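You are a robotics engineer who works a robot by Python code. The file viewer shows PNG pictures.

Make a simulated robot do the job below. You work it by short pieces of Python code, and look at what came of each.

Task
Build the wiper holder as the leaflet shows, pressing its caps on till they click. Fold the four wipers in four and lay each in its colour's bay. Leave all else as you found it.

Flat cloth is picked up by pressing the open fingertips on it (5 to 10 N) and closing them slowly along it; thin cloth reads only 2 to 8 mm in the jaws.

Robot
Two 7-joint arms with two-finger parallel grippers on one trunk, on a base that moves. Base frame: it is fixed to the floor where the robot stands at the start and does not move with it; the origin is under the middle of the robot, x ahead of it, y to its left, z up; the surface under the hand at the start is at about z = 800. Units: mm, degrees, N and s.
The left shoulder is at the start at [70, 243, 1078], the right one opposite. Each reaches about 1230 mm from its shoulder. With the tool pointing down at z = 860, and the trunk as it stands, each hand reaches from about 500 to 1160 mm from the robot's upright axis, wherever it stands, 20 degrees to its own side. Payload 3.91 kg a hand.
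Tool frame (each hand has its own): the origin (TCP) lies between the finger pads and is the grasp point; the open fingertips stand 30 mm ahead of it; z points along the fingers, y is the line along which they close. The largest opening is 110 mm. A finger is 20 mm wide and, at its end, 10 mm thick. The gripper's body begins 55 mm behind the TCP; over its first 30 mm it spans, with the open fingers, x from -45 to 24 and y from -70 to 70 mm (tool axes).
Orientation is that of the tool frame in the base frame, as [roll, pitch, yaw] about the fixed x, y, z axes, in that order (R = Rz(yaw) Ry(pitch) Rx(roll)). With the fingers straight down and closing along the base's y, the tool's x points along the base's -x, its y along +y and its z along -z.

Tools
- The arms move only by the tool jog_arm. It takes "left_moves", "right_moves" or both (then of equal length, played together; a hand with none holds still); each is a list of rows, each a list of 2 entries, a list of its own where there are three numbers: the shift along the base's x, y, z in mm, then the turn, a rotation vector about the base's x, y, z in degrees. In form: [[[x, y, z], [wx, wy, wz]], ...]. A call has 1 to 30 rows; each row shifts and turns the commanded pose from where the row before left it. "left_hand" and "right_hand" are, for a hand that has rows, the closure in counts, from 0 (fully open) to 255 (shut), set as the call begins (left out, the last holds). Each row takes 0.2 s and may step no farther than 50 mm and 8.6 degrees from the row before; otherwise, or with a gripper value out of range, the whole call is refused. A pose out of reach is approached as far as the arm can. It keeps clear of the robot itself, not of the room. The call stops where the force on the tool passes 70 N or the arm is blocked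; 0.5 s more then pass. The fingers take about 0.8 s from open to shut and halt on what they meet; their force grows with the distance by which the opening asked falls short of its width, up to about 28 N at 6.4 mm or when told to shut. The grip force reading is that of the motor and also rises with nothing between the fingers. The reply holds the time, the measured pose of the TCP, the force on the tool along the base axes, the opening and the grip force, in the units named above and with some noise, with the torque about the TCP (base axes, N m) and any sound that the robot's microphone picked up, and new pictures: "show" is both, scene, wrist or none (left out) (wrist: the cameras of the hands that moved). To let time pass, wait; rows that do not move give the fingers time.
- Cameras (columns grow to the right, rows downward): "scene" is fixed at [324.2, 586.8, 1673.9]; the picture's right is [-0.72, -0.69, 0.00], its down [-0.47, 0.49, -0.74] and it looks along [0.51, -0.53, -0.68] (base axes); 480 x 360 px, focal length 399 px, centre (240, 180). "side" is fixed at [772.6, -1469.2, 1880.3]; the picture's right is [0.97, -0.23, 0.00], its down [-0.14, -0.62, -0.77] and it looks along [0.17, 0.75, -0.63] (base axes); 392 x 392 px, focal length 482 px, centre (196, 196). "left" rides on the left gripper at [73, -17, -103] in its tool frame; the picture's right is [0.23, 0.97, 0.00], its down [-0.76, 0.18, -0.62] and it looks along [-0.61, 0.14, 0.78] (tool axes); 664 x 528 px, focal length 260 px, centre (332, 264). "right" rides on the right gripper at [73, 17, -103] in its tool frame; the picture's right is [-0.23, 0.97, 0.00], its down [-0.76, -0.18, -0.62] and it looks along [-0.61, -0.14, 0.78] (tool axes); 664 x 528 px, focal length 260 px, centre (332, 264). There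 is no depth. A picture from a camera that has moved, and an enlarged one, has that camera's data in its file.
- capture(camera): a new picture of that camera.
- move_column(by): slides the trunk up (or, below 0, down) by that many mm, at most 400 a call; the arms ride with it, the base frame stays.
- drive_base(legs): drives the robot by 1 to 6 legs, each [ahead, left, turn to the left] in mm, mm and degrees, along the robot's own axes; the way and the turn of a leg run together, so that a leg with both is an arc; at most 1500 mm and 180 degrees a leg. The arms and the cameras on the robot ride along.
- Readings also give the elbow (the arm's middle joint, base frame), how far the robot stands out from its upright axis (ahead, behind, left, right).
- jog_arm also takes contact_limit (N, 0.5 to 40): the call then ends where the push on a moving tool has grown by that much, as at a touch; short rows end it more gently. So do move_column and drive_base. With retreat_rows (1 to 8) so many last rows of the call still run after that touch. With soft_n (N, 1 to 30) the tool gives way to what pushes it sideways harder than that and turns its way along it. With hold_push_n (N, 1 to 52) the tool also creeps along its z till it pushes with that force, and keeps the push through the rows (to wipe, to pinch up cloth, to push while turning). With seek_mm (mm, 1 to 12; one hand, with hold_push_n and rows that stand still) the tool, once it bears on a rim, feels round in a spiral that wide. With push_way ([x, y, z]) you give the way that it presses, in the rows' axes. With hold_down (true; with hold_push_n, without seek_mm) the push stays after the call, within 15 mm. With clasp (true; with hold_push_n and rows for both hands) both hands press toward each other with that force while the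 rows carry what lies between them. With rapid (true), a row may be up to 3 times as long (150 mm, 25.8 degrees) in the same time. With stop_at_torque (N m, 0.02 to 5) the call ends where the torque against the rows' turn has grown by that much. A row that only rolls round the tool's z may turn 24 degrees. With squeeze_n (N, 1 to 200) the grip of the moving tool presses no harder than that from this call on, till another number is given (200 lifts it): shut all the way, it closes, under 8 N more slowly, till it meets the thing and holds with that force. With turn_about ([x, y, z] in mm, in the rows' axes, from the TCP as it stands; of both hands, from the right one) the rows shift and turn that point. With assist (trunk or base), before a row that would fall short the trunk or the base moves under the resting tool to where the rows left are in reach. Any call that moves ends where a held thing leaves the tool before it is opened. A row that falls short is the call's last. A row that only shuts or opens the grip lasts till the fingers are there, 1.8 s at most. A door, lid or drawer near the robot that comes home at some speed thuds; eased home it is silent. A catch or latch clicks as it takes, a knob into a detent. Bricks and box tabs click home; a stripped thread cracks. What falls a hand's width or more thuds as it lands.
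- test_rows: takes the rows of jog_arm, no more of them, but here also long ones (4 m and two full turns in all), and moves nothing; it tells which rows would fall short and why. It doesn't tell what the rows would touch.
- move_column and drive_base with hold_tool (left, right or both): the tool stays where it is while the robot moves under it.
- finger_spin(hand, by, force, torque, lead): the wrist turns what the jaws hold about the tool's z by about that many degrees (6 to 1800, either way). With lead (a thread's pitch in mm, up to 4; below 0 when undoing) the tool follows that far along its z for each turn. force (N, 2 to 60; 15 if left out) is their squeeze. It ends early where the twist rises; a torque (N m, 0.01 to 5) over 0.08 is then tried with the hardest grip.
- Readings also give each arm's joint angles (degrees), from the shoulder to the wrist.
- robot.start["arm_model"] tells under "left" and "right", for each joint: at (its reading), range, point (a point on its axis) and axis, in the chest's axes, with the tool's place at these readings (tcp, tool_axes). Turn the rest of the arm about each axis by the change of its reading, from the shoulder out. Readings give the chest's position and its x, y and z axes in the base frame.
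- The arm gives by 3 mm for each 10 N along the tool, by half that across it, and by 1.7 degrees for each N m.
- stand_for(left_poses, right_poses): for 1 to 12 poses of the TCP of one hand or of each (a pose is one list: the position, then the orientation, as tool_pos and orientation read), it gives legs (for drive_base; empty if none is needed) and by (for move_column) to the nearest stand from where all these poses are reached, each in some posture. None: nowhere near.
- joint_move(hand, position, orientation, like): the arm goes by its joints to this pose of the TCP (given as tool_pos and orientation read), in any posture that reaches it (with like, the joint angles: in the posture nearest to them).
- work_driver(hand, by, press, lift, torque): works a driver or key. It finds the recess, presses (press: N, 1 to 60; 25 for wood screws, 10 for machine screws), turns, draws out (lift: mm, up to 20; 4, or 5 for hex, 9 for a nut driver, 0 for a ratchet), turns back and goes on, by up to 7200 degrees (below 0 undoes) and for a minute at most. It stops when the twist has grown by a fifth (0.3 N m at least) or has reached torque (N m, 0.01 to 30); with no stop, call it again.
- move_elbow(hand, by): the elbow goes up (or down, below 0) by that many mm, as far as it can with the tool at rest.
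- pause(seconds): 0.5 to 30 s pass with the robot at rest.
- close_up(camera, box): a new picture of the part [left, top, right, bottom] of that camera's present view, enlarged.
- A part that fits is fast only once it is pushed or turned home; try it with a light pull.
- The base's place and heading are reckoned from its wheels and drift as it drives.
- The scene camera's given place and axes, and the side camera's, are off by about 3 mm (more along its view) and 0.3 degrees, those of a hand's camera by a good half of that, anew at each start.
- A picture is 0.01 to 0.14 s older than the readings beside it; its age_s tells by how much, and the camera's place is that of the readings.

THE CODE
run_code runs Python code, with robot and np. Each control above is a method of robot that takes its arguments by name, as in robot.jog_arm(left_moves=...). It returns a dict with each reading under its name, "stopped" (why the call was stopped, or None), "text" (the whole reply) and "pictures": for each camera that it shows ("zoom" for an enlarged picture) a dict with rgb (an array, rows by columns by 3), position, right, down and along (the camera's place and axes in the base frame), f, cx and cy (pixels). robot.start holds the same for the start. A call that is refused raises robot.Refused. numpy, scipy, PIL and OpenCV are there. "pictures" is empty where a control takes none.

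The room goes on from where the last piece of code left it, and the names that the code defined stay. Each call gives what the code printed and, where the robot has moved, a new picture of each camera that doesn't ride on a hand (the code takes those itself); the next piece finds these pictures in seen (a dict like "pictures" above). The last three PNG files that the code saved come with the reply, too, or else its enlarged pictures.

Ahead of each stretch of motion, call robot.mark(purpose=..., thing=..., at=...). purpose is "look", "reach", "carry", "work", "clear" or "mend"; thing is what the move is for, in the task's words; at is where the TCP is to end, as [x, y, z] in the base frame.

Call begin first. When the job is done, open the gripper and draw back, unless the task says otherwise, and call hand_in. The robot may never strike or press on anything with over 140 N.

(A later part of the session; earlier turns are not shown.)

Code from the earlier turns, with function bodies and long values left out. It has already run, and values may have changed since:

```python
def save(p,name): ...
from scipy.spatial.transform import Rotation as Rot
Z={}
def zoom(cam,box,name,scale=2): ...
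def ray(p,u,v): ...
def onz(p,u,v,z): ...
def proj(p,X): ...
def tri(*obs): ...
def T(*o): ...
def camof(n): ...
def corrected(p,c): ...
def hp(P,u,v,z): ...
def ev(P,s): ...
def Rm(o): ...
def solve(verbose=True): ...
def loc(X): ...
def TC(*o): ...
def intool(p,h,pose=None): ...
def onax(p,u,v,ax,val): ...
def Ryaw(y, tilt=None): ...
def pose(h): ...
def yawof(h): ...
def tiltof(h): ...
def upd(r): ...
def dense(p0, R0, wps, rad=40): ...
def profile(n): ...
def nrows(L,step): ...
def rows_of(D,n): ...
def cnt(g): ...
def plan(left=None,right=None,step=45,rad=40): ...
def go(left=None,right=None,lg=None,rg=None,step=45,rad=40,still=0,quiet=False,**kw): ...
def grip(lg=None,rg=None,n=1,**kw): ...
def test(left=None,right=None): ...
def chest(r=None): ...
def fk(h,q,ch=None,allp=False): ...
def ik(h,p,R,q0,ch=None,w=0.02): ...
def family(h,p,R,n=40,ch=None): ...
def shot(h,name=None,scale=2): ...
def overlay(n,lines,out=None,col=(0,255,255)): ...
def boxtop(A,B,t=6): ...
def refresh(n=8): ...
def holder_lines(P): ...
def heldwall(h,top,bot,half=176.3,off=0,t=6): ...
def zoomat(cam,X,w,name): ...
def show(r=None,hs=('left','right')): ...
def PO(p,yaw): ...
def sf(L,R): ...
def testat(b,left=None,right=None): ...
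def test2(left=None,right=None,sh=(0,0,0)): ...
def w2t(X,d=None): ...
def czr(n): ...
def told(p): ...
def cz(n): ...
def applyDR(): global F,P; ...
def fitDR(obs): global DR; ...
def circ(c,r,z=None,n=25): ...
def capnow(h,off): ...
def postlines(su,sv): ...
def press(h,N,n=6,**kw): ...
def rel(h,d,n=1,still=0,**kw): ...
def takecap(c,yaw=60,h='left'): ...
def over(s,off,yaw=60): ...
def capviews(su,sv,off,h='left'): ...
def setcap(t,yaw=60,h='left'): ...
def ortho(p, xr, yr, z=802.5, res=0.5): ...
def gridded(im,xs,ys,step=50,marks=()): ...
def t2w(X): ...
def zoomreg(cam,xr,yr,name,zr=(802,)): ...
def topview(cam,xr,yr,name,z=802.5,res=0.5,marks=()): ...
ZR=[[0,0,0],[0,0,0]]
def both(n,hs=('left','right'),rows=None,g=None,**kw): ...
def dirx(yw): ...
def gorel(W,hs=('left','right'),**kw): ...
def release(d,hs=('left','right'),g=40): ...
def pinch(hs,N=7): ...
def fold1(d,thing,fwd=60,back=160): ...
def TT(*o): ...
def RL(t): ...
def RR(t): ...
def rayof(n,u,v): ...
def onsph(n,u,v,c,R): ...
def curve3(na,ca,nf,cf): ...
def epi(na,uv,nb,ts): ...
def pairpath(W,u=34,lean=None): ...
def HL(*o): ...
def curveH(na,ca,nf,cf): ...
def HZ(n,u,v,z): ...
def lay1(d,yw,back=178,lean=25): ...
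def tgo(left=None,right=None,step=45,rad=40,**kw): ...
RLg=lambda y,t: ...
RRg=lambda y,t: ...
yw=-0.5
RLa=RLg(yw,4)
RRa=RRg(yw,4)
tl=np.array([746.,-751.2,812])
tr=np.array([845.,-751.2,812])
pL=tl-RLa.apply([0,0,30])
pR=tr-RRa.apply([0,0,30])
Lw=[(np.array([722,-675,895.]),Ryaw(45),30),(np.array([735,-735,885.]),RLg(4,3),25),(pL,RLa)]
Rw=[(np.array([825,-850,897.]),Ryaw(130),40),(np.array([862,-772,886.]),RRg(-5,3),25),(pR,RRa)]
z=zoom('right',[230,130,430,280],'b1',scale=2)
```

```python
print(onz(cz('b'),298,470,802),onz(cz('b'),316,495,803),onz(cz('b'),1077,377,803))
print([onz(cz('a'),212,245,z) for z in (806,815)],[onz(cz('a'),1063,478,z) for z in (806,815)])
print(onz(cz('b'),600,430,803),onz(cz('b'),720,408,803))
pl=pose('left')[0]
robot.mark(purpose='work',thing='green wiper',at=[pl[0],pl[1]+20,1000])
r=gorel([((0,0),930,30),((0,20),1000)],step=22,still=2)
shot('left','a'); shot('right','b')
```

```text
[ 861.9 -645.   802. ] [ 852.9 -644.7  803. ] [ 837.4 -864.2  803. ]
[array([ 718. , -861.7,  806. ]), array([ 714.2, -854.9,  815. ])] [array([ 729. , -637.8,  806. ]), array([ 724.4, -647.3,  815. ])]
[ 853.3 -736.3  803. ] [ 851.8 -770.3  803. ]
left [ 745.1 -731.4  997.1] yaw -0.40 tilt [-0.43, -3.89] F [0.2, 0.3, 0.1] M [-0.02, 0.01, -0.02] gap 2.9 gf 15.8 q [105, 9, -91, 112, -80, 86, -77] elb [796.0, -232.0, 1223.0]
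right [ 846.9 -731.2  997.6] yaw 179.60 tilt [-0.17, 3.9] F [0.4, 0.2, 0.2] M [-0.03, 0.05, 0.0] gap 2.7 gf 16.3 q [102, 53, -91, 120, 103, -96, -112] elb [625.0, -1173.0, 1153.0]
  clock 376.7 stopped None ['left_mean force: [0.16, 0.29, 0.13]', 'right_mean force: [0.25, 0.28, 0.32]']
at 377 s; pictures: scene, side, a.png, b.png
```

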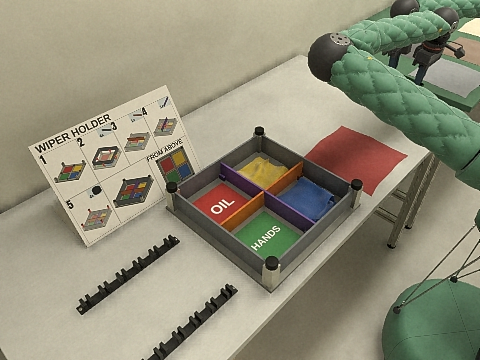

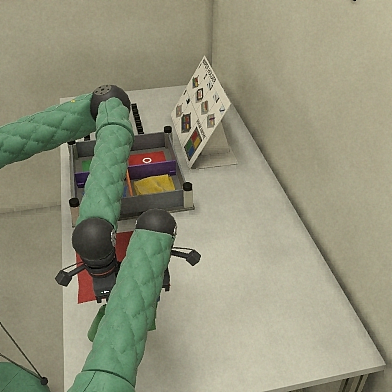

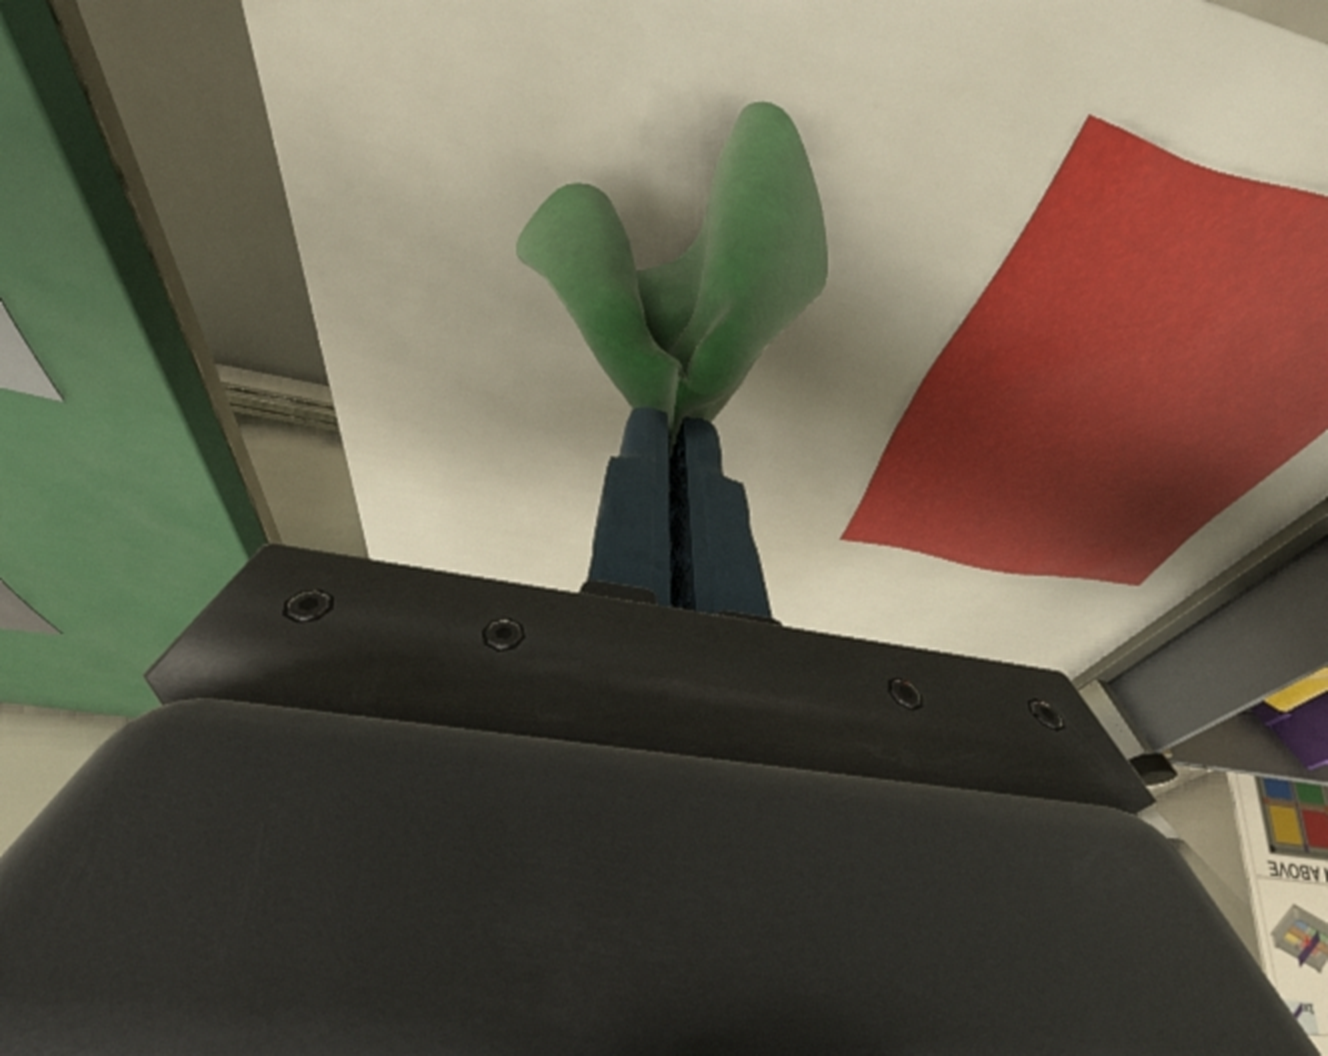

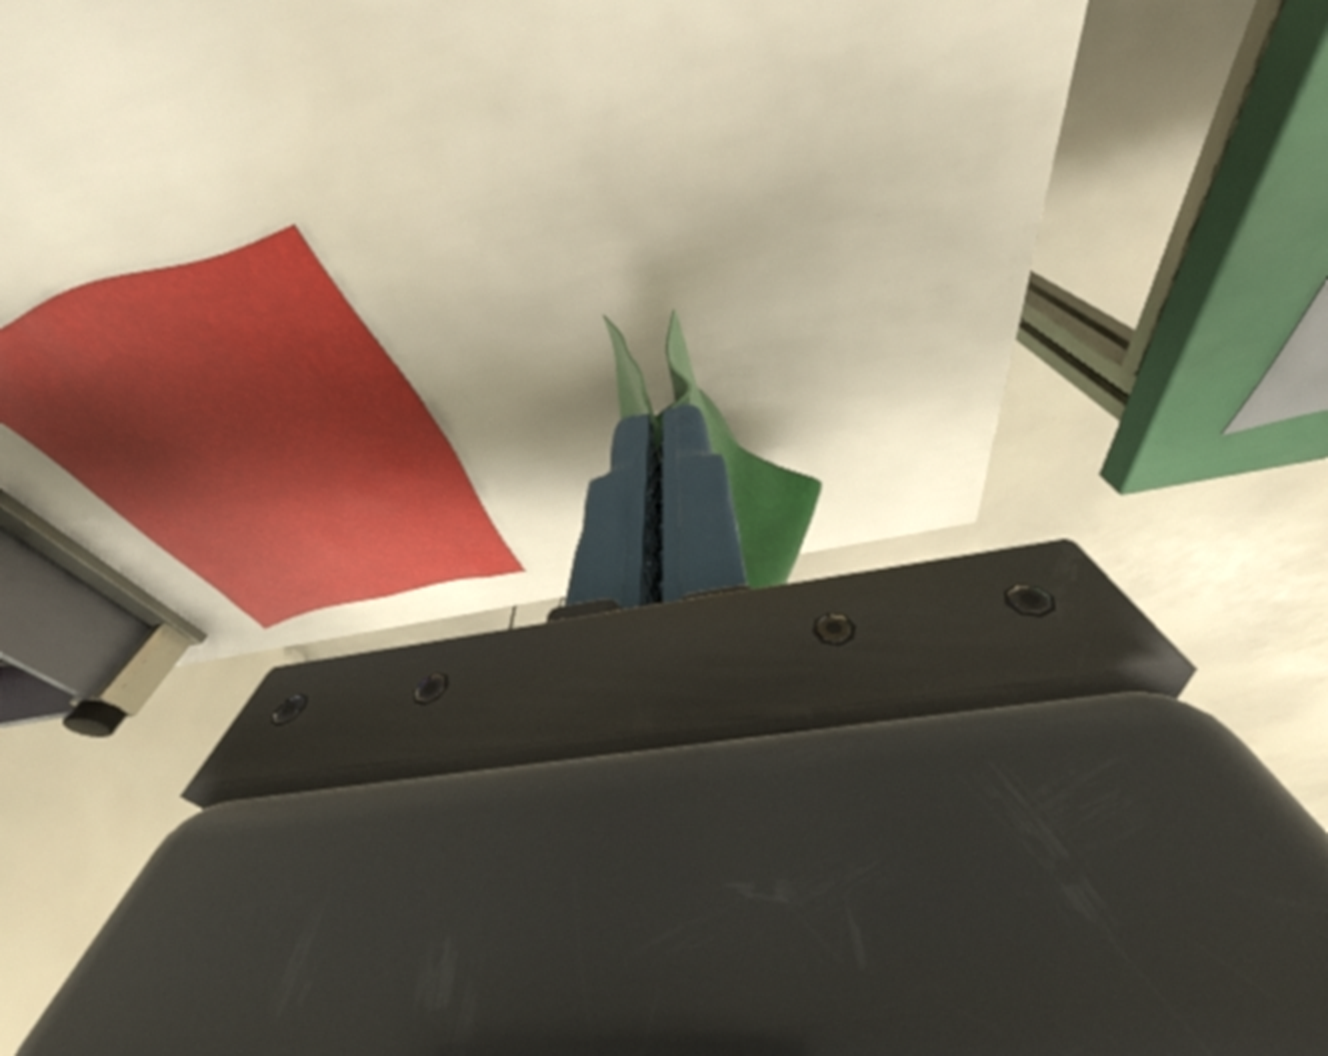

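```python
z=zoom('left',[220,30,460,230],'a1',scale=2); z['cam']='left'
z=zoom('right',[250,130,450,300],'b1',scale=2); z['cam']='right'
zoomreg('side',(680,880),(-800,-660),'d',zr=(830,1000))
```

```text
at 377 s; pictures: a1.png, b1.png, d.png
```

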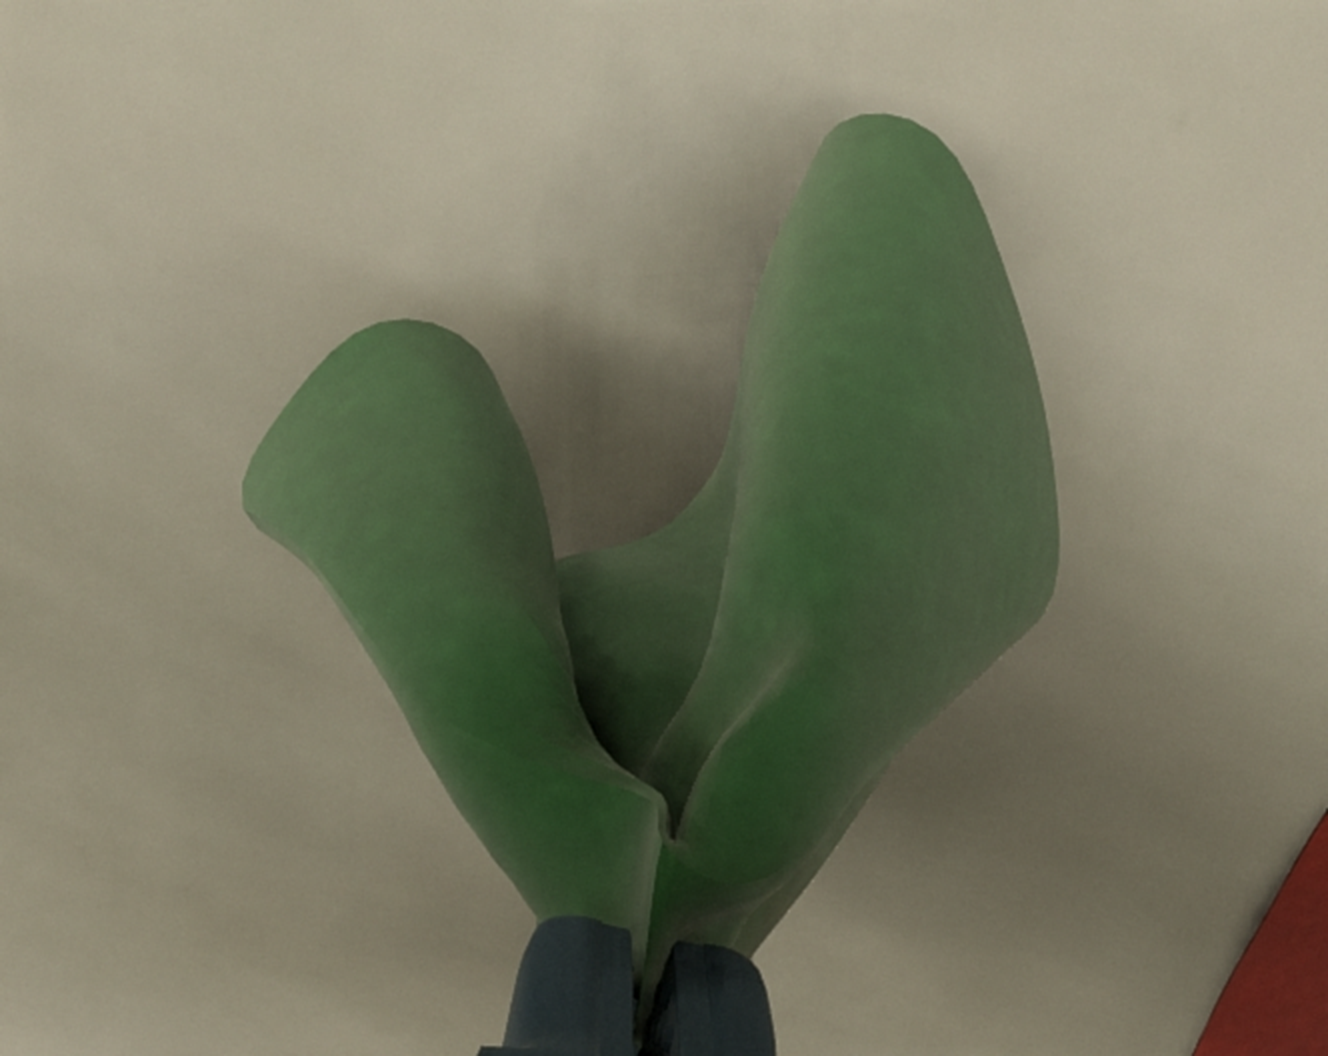

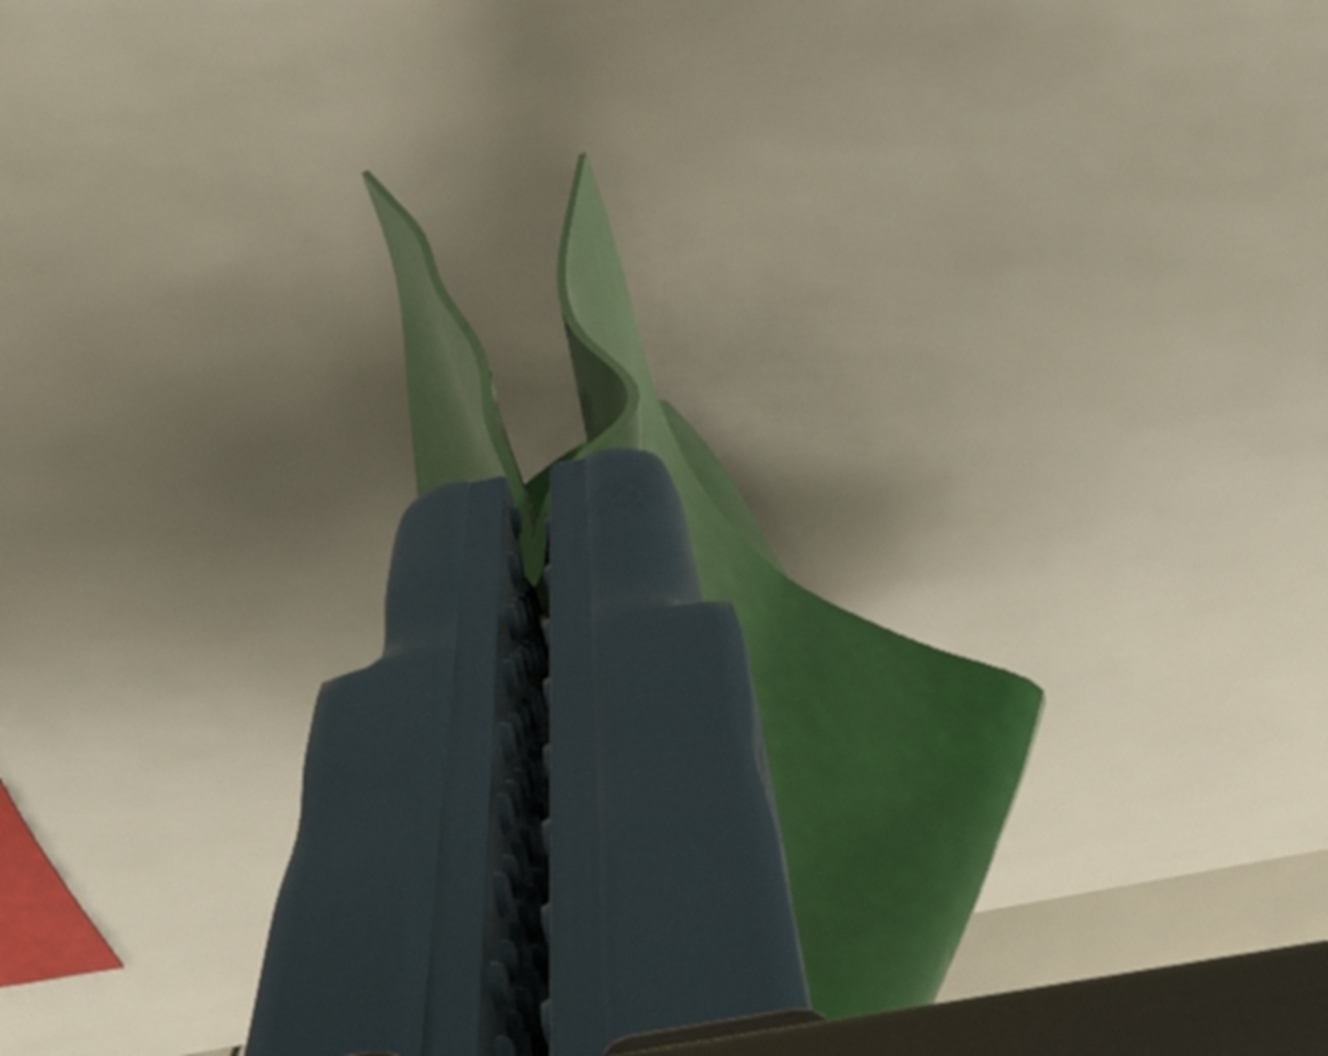

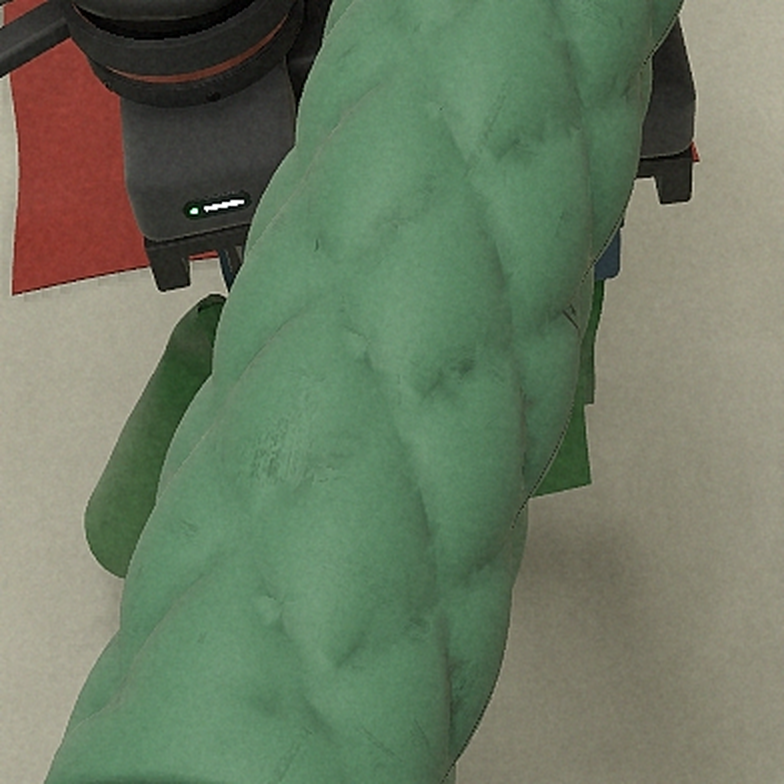

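```python
tcp=pose('left')[0]
print('tube+',TT(('d',100,565),('a1',880,115)),'tube-',TT(('d',100,565),('a1',405,320)))
print('bulge-',TT(('b1',1043,693),('a1',245,495)))
print('corner',TT(('d',591,485),('b1',584,153)),TT(('d',591,485),('b1',365,172)),TT(('d',593,403),('b1',365,172)),TT(('d',593,403),('b1',584,153)))
def epi2(na,uv,nb,zs):
    for z in zs:
        X=onz(cz(na),*uv,tcp[2]+z); print(' ',(X-tcp).round(),proj(cz(nb),[X])[0].round())
print('b1 inner corner'); epi2('b1',(662,400),'a1',(-120,-140,-160,-175,-190))
print('b1 between'); epi2('b1',(560,462),'a1',(-100,-120,-140,-160,-175))
print('a1 bridge'); epi2('a1',(610,548),'b1',(-120,-140,-160,-175,-190))
print('a1 tube+'); epi2('a1',(880,115),'d',(-110,-125,-140,-155))
print('a1 tube-'); epi2('a1',(405,320),'d',(-110,-125,-140,-155))
zoomreg('scene',(680,880),(-800,-660),'e',zr=(830,1000))
```

```text
tube+ (array([ -72.,   18., -170.]), [0.5, 0.5]) tube- (array([-55., -41., -82.]), [8.4, 8.4])
bulge- (array([ -11.,  -66., -128.]), [0.8, 0.8])
corner (array([  95.,   -7., -140.]), [0.5, 0.5]) (array([  92.,   27., -182.]), [6.2, 6.2]) (array([ 101.,   24., -138.]), [0.6, 0.6]) (array([ 103.,   -6., -103.]), [6.2, 6.2])
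b1 inner corner
  [  65.  -12. -120.] [ 504. 1014.]
  [  55.  -11. -140.] [525. 912.]
  [  44.  -11. -160.] [545. 816.]
  [  36.  -10. -175.] [559. 748.]
  [  28.  -10. -190.] [572. 683.]
b1 between
  [  70.    3. -100.] [ 571. 1114.]
  [  59.    5. -120.] [ 600. 1004.]
  [  48.    7. -140.] [626. 901.]
  [  37.    9. -160.] [652. 804.]
  [  28.   11. -175.] [670. 735.]
a1 bridge
  [ -19.  -10. -120.] [740. 813.]
  [ -13.   -9. -140.] [721. 722.]
  [  -7.   -9. -160.] [702. 637.]
  [  -3.   -8. -175.] [690. 577.]
  [   1.   -8. -190.] [678. 520.]
a1 tube+
  [ -75.   10. -110.] [ 67. 480.]
  [ -74.   12. -125.] [ 75. 502.]
  [ -74.   14. -140.] [ 82. 524.]
  [ -73.   16. -155.] [ 90. 545.]
a1 tube-
  [ -42.  -42. -110.] [178. 596.]
  [ -39.  -43. -125.] [193. 627.]
  [ -36.  -45. -140.] [208. 656.]
  [ -34.  -47. -155.] [223. 686.]
at 377 s; pictures: e.png
```

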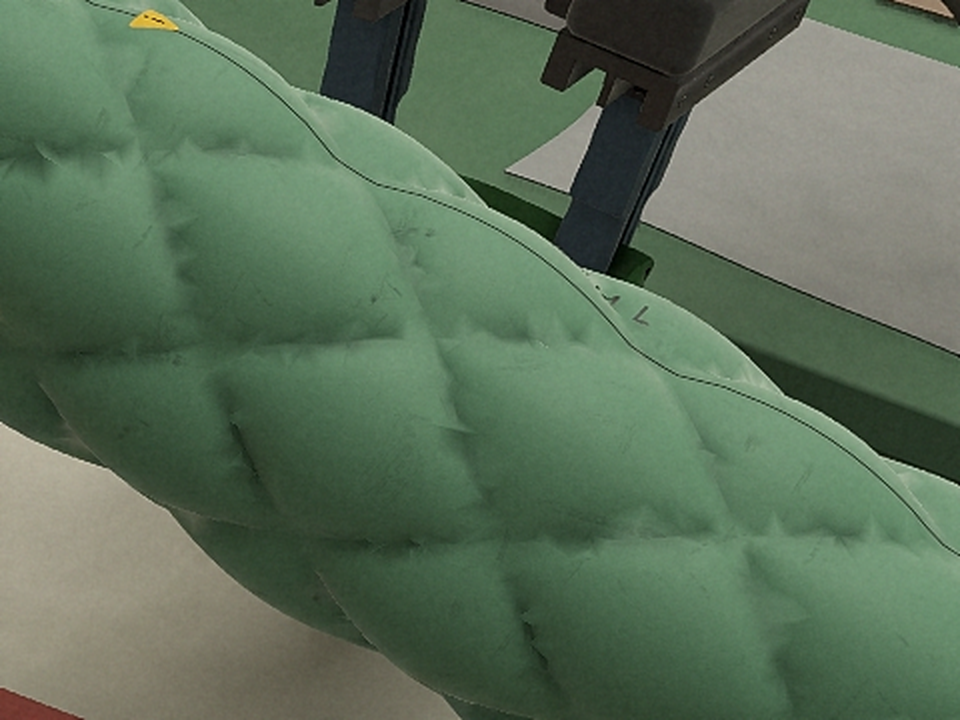

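```python
def pairrows(shift,rv,n,about=None):
    pl,pr=pose('left')[0],pose('right')[0]; c=pl if about is None else np.array(about,float)
    out={}
    for h,p in(('left',pl),('right',pr)):
        rows=[];prev=p
        for i in range(1,n+1):
            q=c+np.array(shift,float)*i/n+Rot.from_rotvec(np.radians(rv)*i/n).apply(p-c)
            rows.append([(q-prev).tolist(),(np.array(rv,float)/n).tolist()]); prev=q
        out[h+'_moves']=rows
    return out
for sh in ([0,0,70],[-30,40,70],[-60,60,70]):
    a=pairrows(sh,[0,52,0],8); print(sh,robot.test_rows(**a)['text'])
```

```text
[0, 0, 70] every row is in reach
[-30, 40, 70] every row is in reach
[-60, 60, 70] every row is in reach
at 377 s; pictures: scene, side
```

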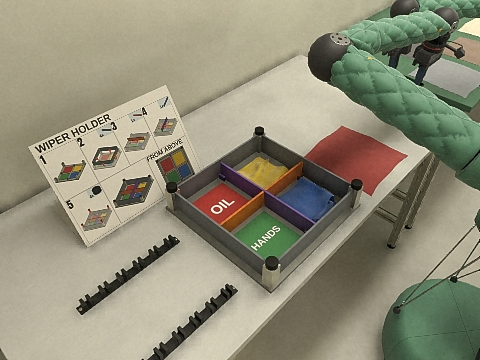

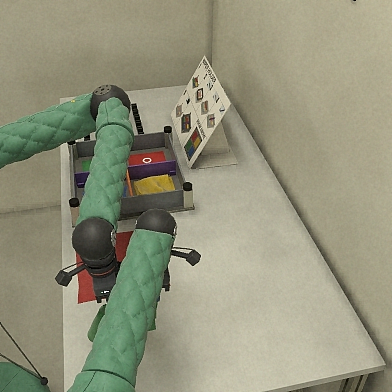

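```python
a=pairrows([0,30,70],[0,52,0],9)
for k in a: a[k]+=[ZR,ZR]
robot.mark(purpose='mend',thing='green wiper',at=(pose('left')[0]+[0,30,70]).tolist())
r=upd(robot.jog_arm(**a)); show(r,['left','right'])
z=zoom('left',[200,30,480,260],'a1',scale=2); z['cam']='left'
z=zoom('right',[230,100,450,290],'b1',scale=2); z['cam']='right'
zoomreg('side',(660,860),(-770,-630),'d',zr=(850,1080))
```

```text
left [ 744.4 -702.2 1067.6] yaw -0.30 tilt [-0.28, 42.51] F [0.3, 1.4, -0.9] M [-0.1, -0.09, 0.08] gap 2.4 gf 14.6 q [94, 11, -80, 98, -37, 98, -85] elb [811.0, -209.0, 1117.0]
right [ 808.7 -701.5  987.2] yaw 178.90 tilt [-0.09, 47.45] F [1.0, 0.8, -0.5] M [-0.06, 0.29, 0.09] gap 2.7 gf 16.5 q [96, 45, -95, 106, 145, -112, -108] elb [684.0, -1119.0, 1120.0]
  clock 380.7 stopped None ['left_mean force: [-0.4, 1.51, -0.06]', 'right_mean force: [1.47, 0.68, -1.02]']
at 382 s; pictures: scene, side, a1.png, b1.png, d.png
```

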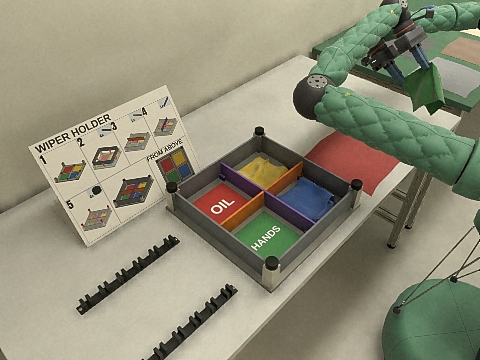

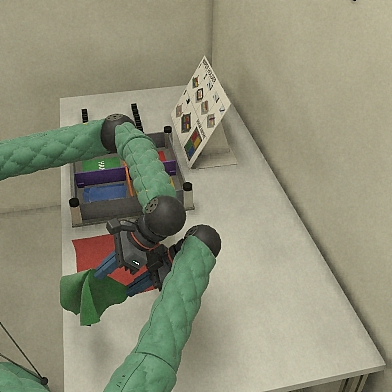

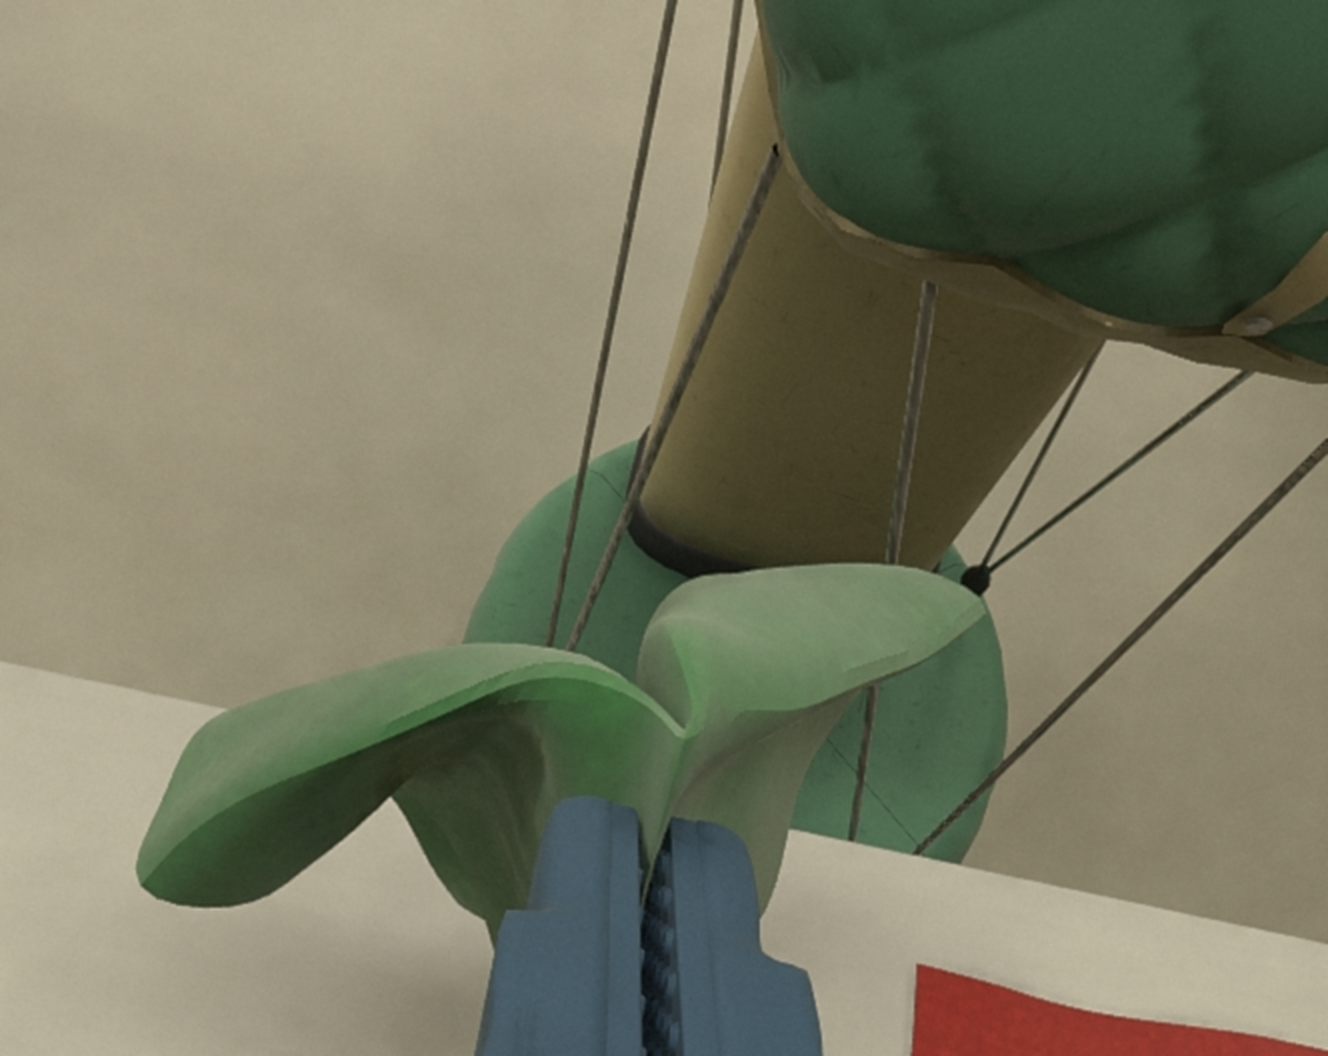

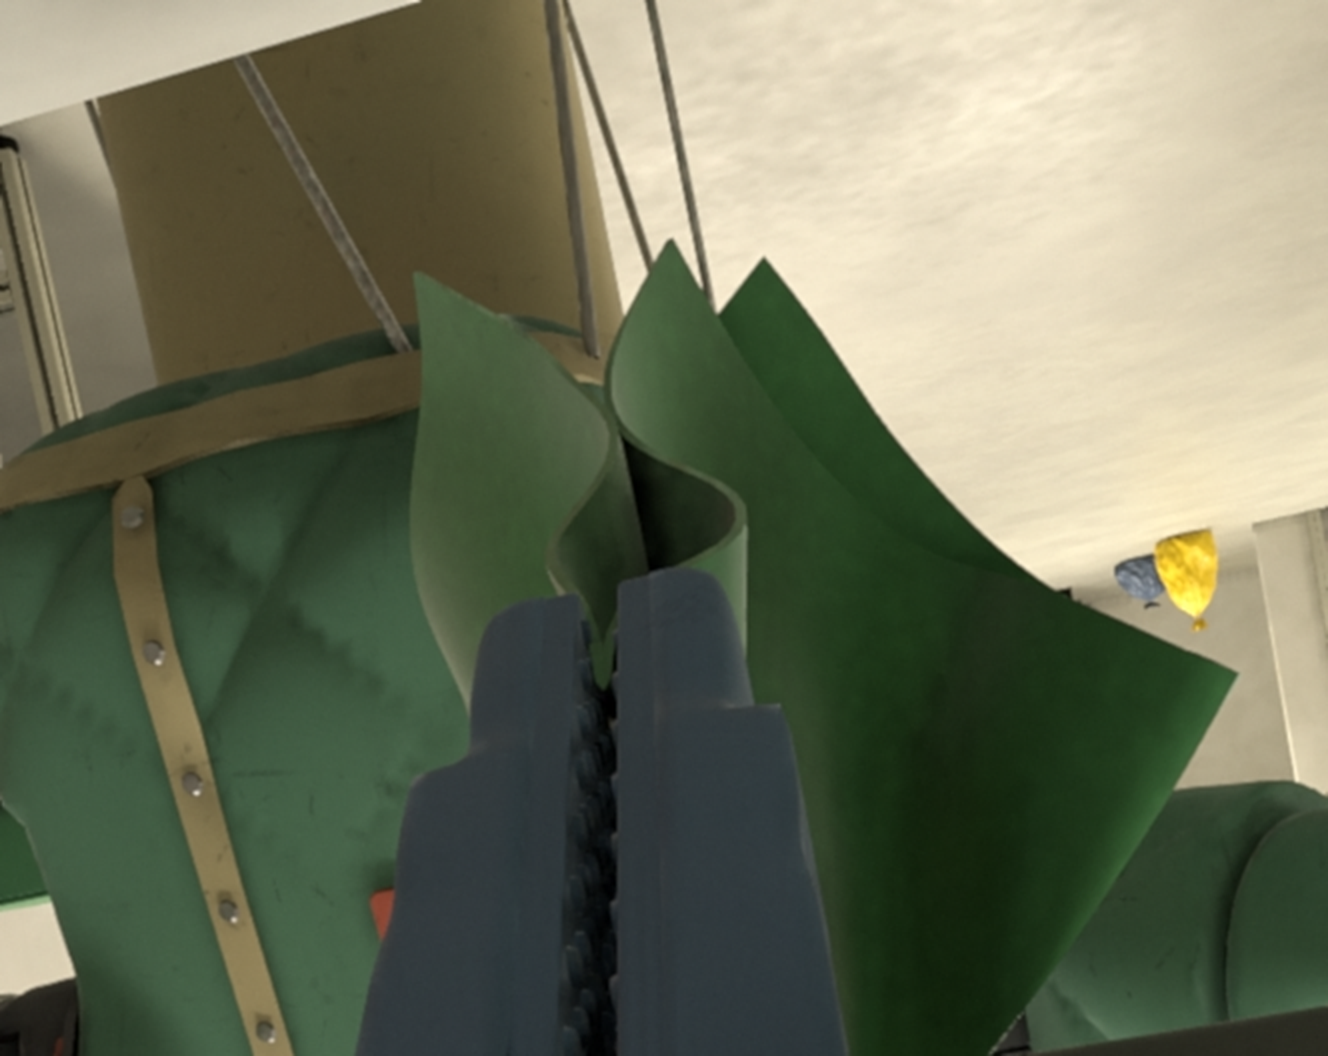

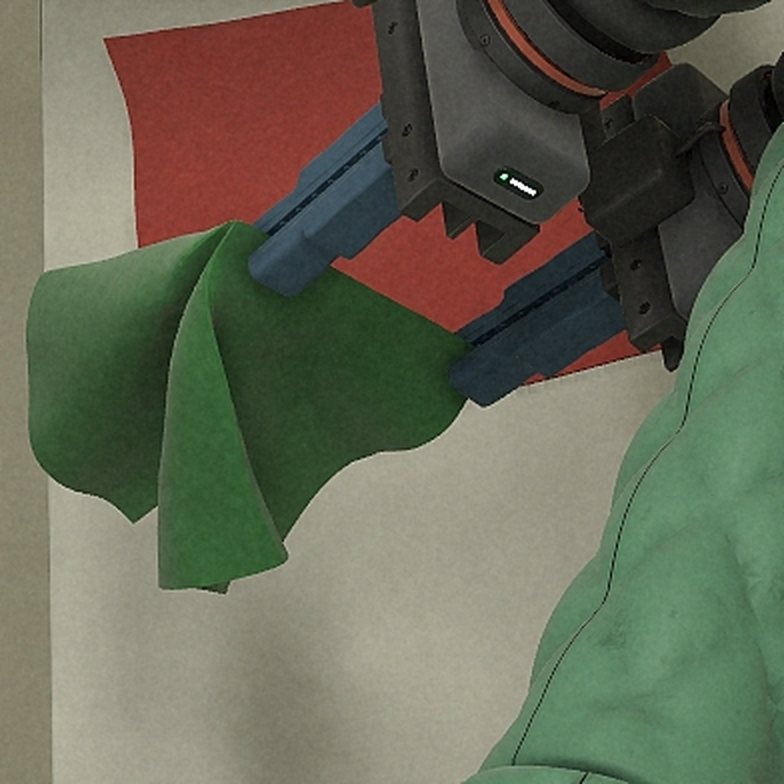

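```python
zoomreg('scene',(640,860),(-790,-620),'e',zr=(860,1080))
z=zoom('right',[270,120,410,240],'b2',scale=2); z['cam']='right'
tcp=pose('left')[0]
```

```text
at 382 s; pictures: e.png, b2.png
```

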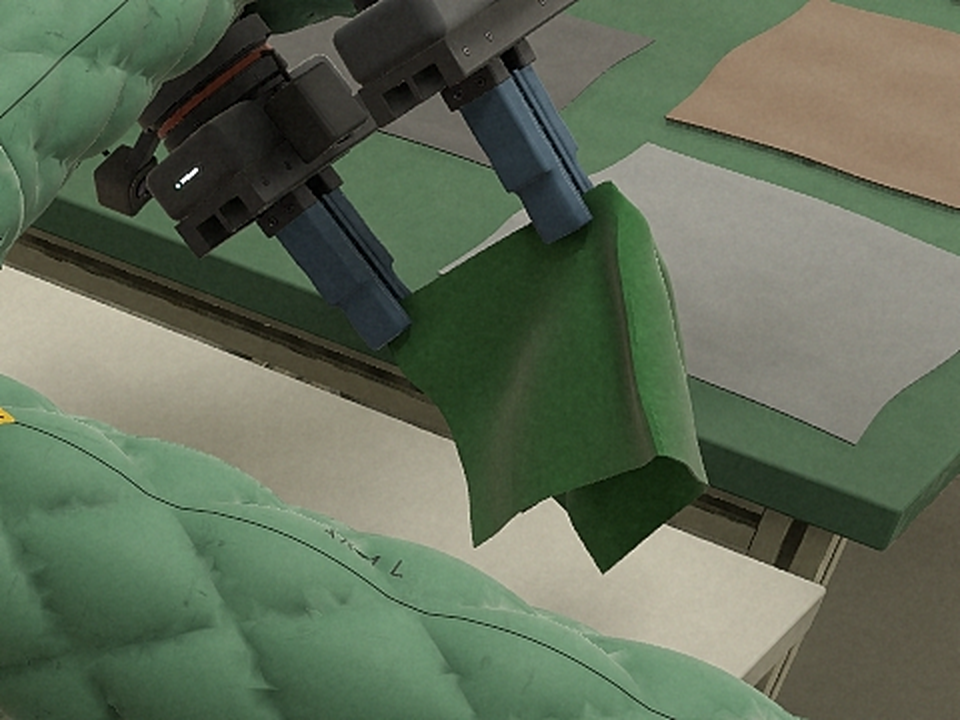

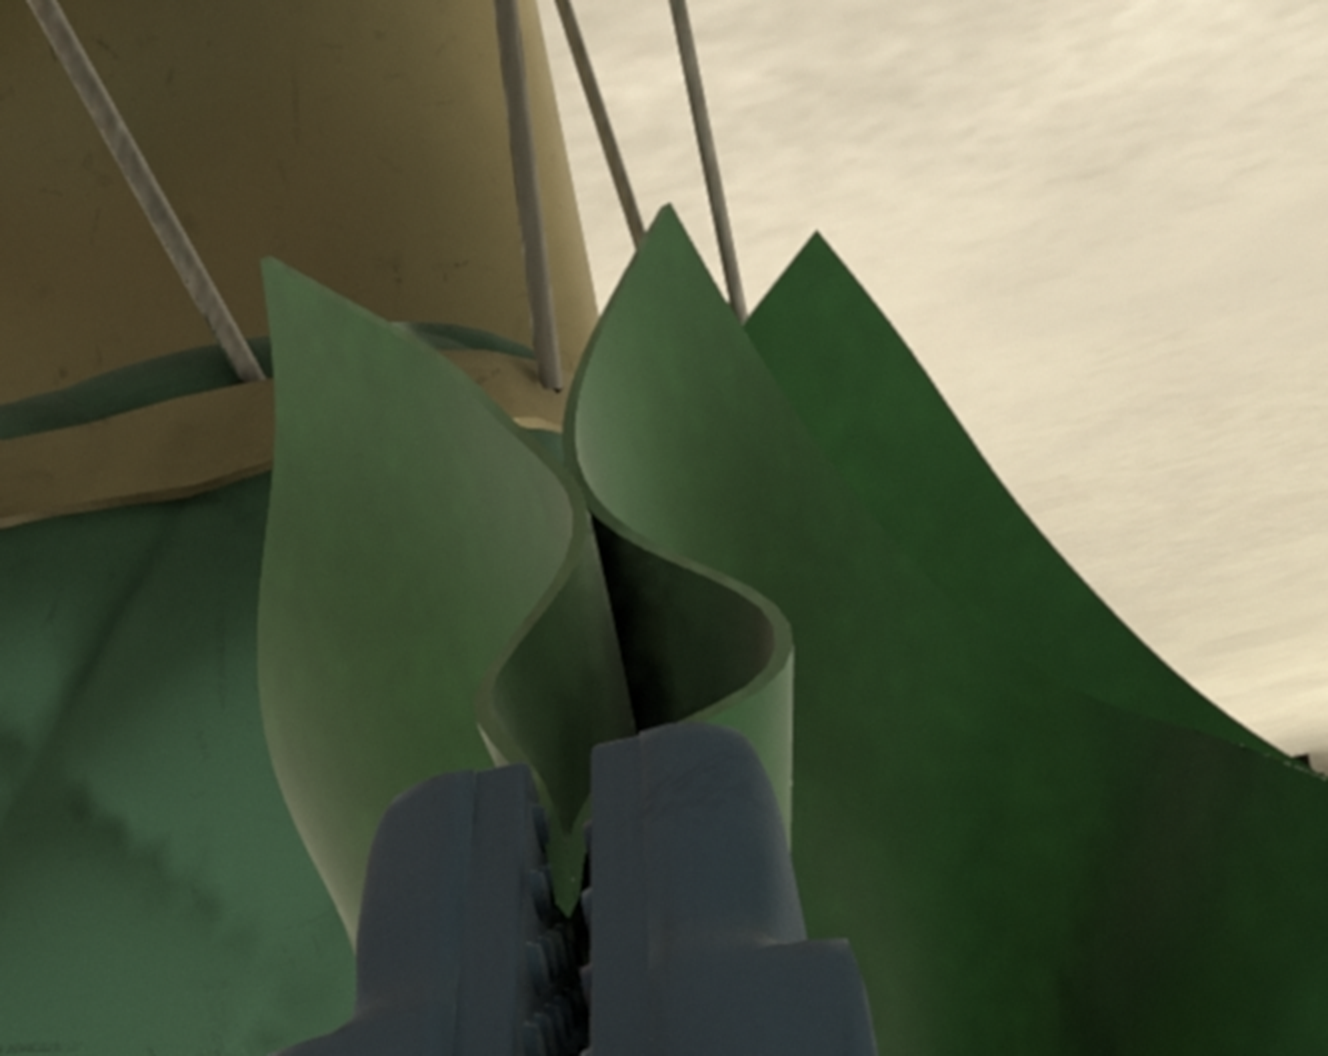

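```python
print('inner +y',TT(('e',603,573),('d',133,522)))
print('outer +y',TT(('e',475,546),('b1',416,272)))
print('outer -y',TT(('d',226,594),('b1',671,239)),TT(('e',522,511),('b1',671,239)))
print('inner -y',TT(('d',160,588),('b1',765,258)),TT(('d',226,594),('b1',765,258)))
print('crease- end',TT(('d',287,555),('b1',1237,675)),TT(('d',287,555),('a1',140,875)))
print('crease+ end',TT(('e',660,457),('a1',985,610)),TT(('e',706,485),('d',30,430)))
print('apex',TT(('e',610,183),('d',233,222)))
print('right',pose('right')[0]-tcp)
```

```text
inner +y (array([ -91.,   15., -166.]), [0.4, 0.4])
outer +y (array([ -35.,   27., -171.]), [0.2, 0.2])
outer -y (array([ -61.,  -14., -177.]), [2.4, 2.4]) (array([ -39.,  -12., -168.]), [0.4, 0.4])
inner -y (array([ -81.,  -22., -171.]), [7.0, 7.0]) (array([ -59.,  -26., -167.]), [1.1, 1.1])
crease- end (array([-29., -78., -83.]), [1.8, 1.8]) (array([-28., -76., -84.]), [0.8, 0.8])
crease+ end (array([-108.,   64.,  -74.]), [0.3, 0.3]) (array([-119.,   17., -105.]), [0.2, 0.2])
apex (array([-31.,   1.,   4.]), [0.8, 0.8])
right [ 64.3   0.7 -80.4]
at 382 s; pictures: none, as the robot has not moved
```

```python
Z['ga']=Z['a1']; Z['gd']=Z['d']; Z['ge']=Z['e']
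print('crease-'); cm=curve3('ga',[(640,695),(560,665),(480,685),(400,727),(300,772),(230,805),(140,875)],'gd',[(233,222),(215,255),(210,290),(218,340),(235,410),(255,470),(287,555)])
print('crease+'); cp=curve3('ga',[(720,712),(800,700),(870,680),(930,650),(985,610)],'ge',[(610,183),(617,230),(622,280),(632,340),(645,410),(660,457)])
def Rfx(fd,xh):
    z=np.array(fd,float); z/=np.linalg.norm(z); x=np.array(xh,float); x-=z*(x@z); x/=np.linalg.norm(x); return Rot.from_matrix(np.c_[x,np.cross(z,x),z])
```

```text
crease-
[-40.  -5.  -7.] [0.0, 0.0]
[-41. -14.  -7.] [0.0, 0.0]
[-42. -23. -17.] [0.0, 0.0]
[-41. -33. -32.] [0.1, 0.1]
[-38. -48. -49.] [0.0, 0.0]
[-35. -59. -61.] [0.0, 0.0]
[-28. -76. -84.] [0.8, 0.8]
crease+
[-60.  12. -45.] [0.0, 0.0]
[-56.  20. -29.] [0.0, 0.0]
[-62.  30. -30.] [0.0, 0.0]
[-81.  45. -50.] [0.0, 0.0]
[-105.   63.  -71.] [0.0, 0.0]
at 382 s; pictures: none, as the robot has not moved
```

```python
fd=np.array([0.33,0.73,-0.6]); fd/=np.linalg.norm(fd); cd=np.array([0.1,-0.63,-0.77])
Rc=Rfx(fd,cd); cpt=tcp+[-40,-40,-40]
pre=cpt-fd*55; print(pre-tcp,Rc.as_matrix().round(2))
pr,Rr=pose('right'); zb=Rr.as_matrix()[:,2]
from scipy.spatial.transform import Slerp
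sl=Slerp([0,1],Rot.concatenate([Rr,Rc])); print(np.degrees((Rc*Rr.inv()).magnitude()))
Rw=[(pr-zb*8+[18,-4,-22],sl(0.03),15),(tcp+[95,-90,-95],sl(0.3),40),(tcp+[20,-150,-45],sl(0.72),40),(tcp+[-55,-112,0],sl(0.97),15),(pre,Rc)]
a=plan(None,Rw,40,40); print(len(a['right_moves']),robot.test_rows(**a)['text'])
a=plan(None,Rw[:-1]+[(cpt-fd*12,Rc)],40,40); print(len(a['right_moves']),robot.test_rows(**a)['text'])
```

```text
[-58.1 -80.1  -7. ] [[ 0.1 -0.9  0.3]
 [-0.7  0.2  0.7]
 [-0.8 -0.3 -0.6]]
103.09597706021954
18 right hand would fall short: row 18 (row 18: joint 4 at its end (1 is at the shoulder); short by 4.0 mm and 0.0 degrees; the last pose is in reach with the trunk moved by -50.0 mm; with assist the robot looks for a place from which the rows are in reach)
18 right hand would fall short: row 18 (row 18: joint 4 at its end (1 is at the shoulder); short by 15.0 mm and 1.0 degrees; the last pose is in reach with the trunk moved by -50.0 mm; with assist the robot looks for a place from which the rows are in reach)
at 382 s; pictures: scene, side
```

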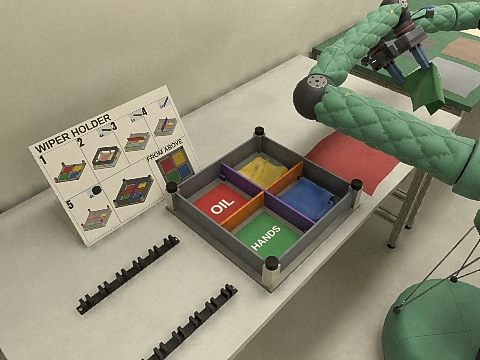

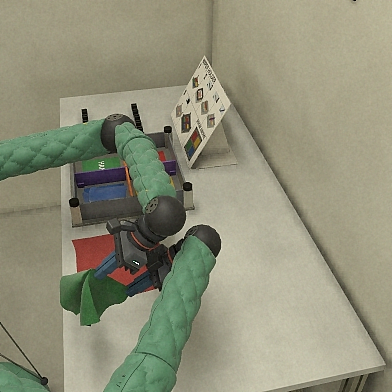

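```python
def withshift(a,sh,other):
    k=next(iter(a)); n=len(a[k]); s=np.array(sh,float)/n
    return {k:[[(np.array(r[0])+s).tolist(),r[1]] for r in a[k]],other+'_moves':[[s.tolist(),[0,0,0]]]*n}
sh=[130,40,0]
a=withshift(plan(None,Rw[:-1]+[(cpt-fd*12,Rc)],40,40),sh,'left'); print(robot.test_rows(**a)['text'])
a=withshift(plan(None,Rw,40,40),sh,'left'); t=robot.test_rows(**a)['text']; print(t)
if 'every row' in t:
    robot.mark(purpose='mend',thing='green wiper',at=(pre+sh).tolist())
    for k in a: a[k]=[ZR]+a[k]+[ZR,ZR]
    r=upd(robot.jog_arm(**a,right_hand=cnt(50))); show(r,['left','right'])
    tcp=pose('left')[0]
    z=zoom('left',[200,60,480,290],'a1',scale=2); z['cam']='left'
    shot('right','b')
    zoomreg('scene',(770,990),(-750,-580),'e',zr=(860,1080))
```

```text
every row is in reach
every row is in reach
left [ 873.3 -662.5 1067.5] yaw -0.30 tilt [-0.28, 42.58] F [-0.4, 1.5, 0.0] M [-0.11, -0.06, 0.1] gap 2.4 gf 14.9 q [96, 12, -85, 83, -38, 108, -98] elb [807.0, -201.0, 1140.0]
right [ 815.2 -741.7 1060.2] yaw 98.00 tilt [41.93, -18.93] F [2.4, -1.1, -1.6] M [0.26, 0.14, 0.29] gap 49.6 gf 0.1 q [107, 75, -96, 132, 110, -42, -32] elb [446.0, -1277.0, 1129.0]
  clock 387.1 stopped None ['left_mean force: [-0.44, 1.64, 0.03]', 'right_mean force: [2.32, -1.18, -1.5]']
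at 389 s; pictures: scene, side, a1.png, b.png, e.png
```

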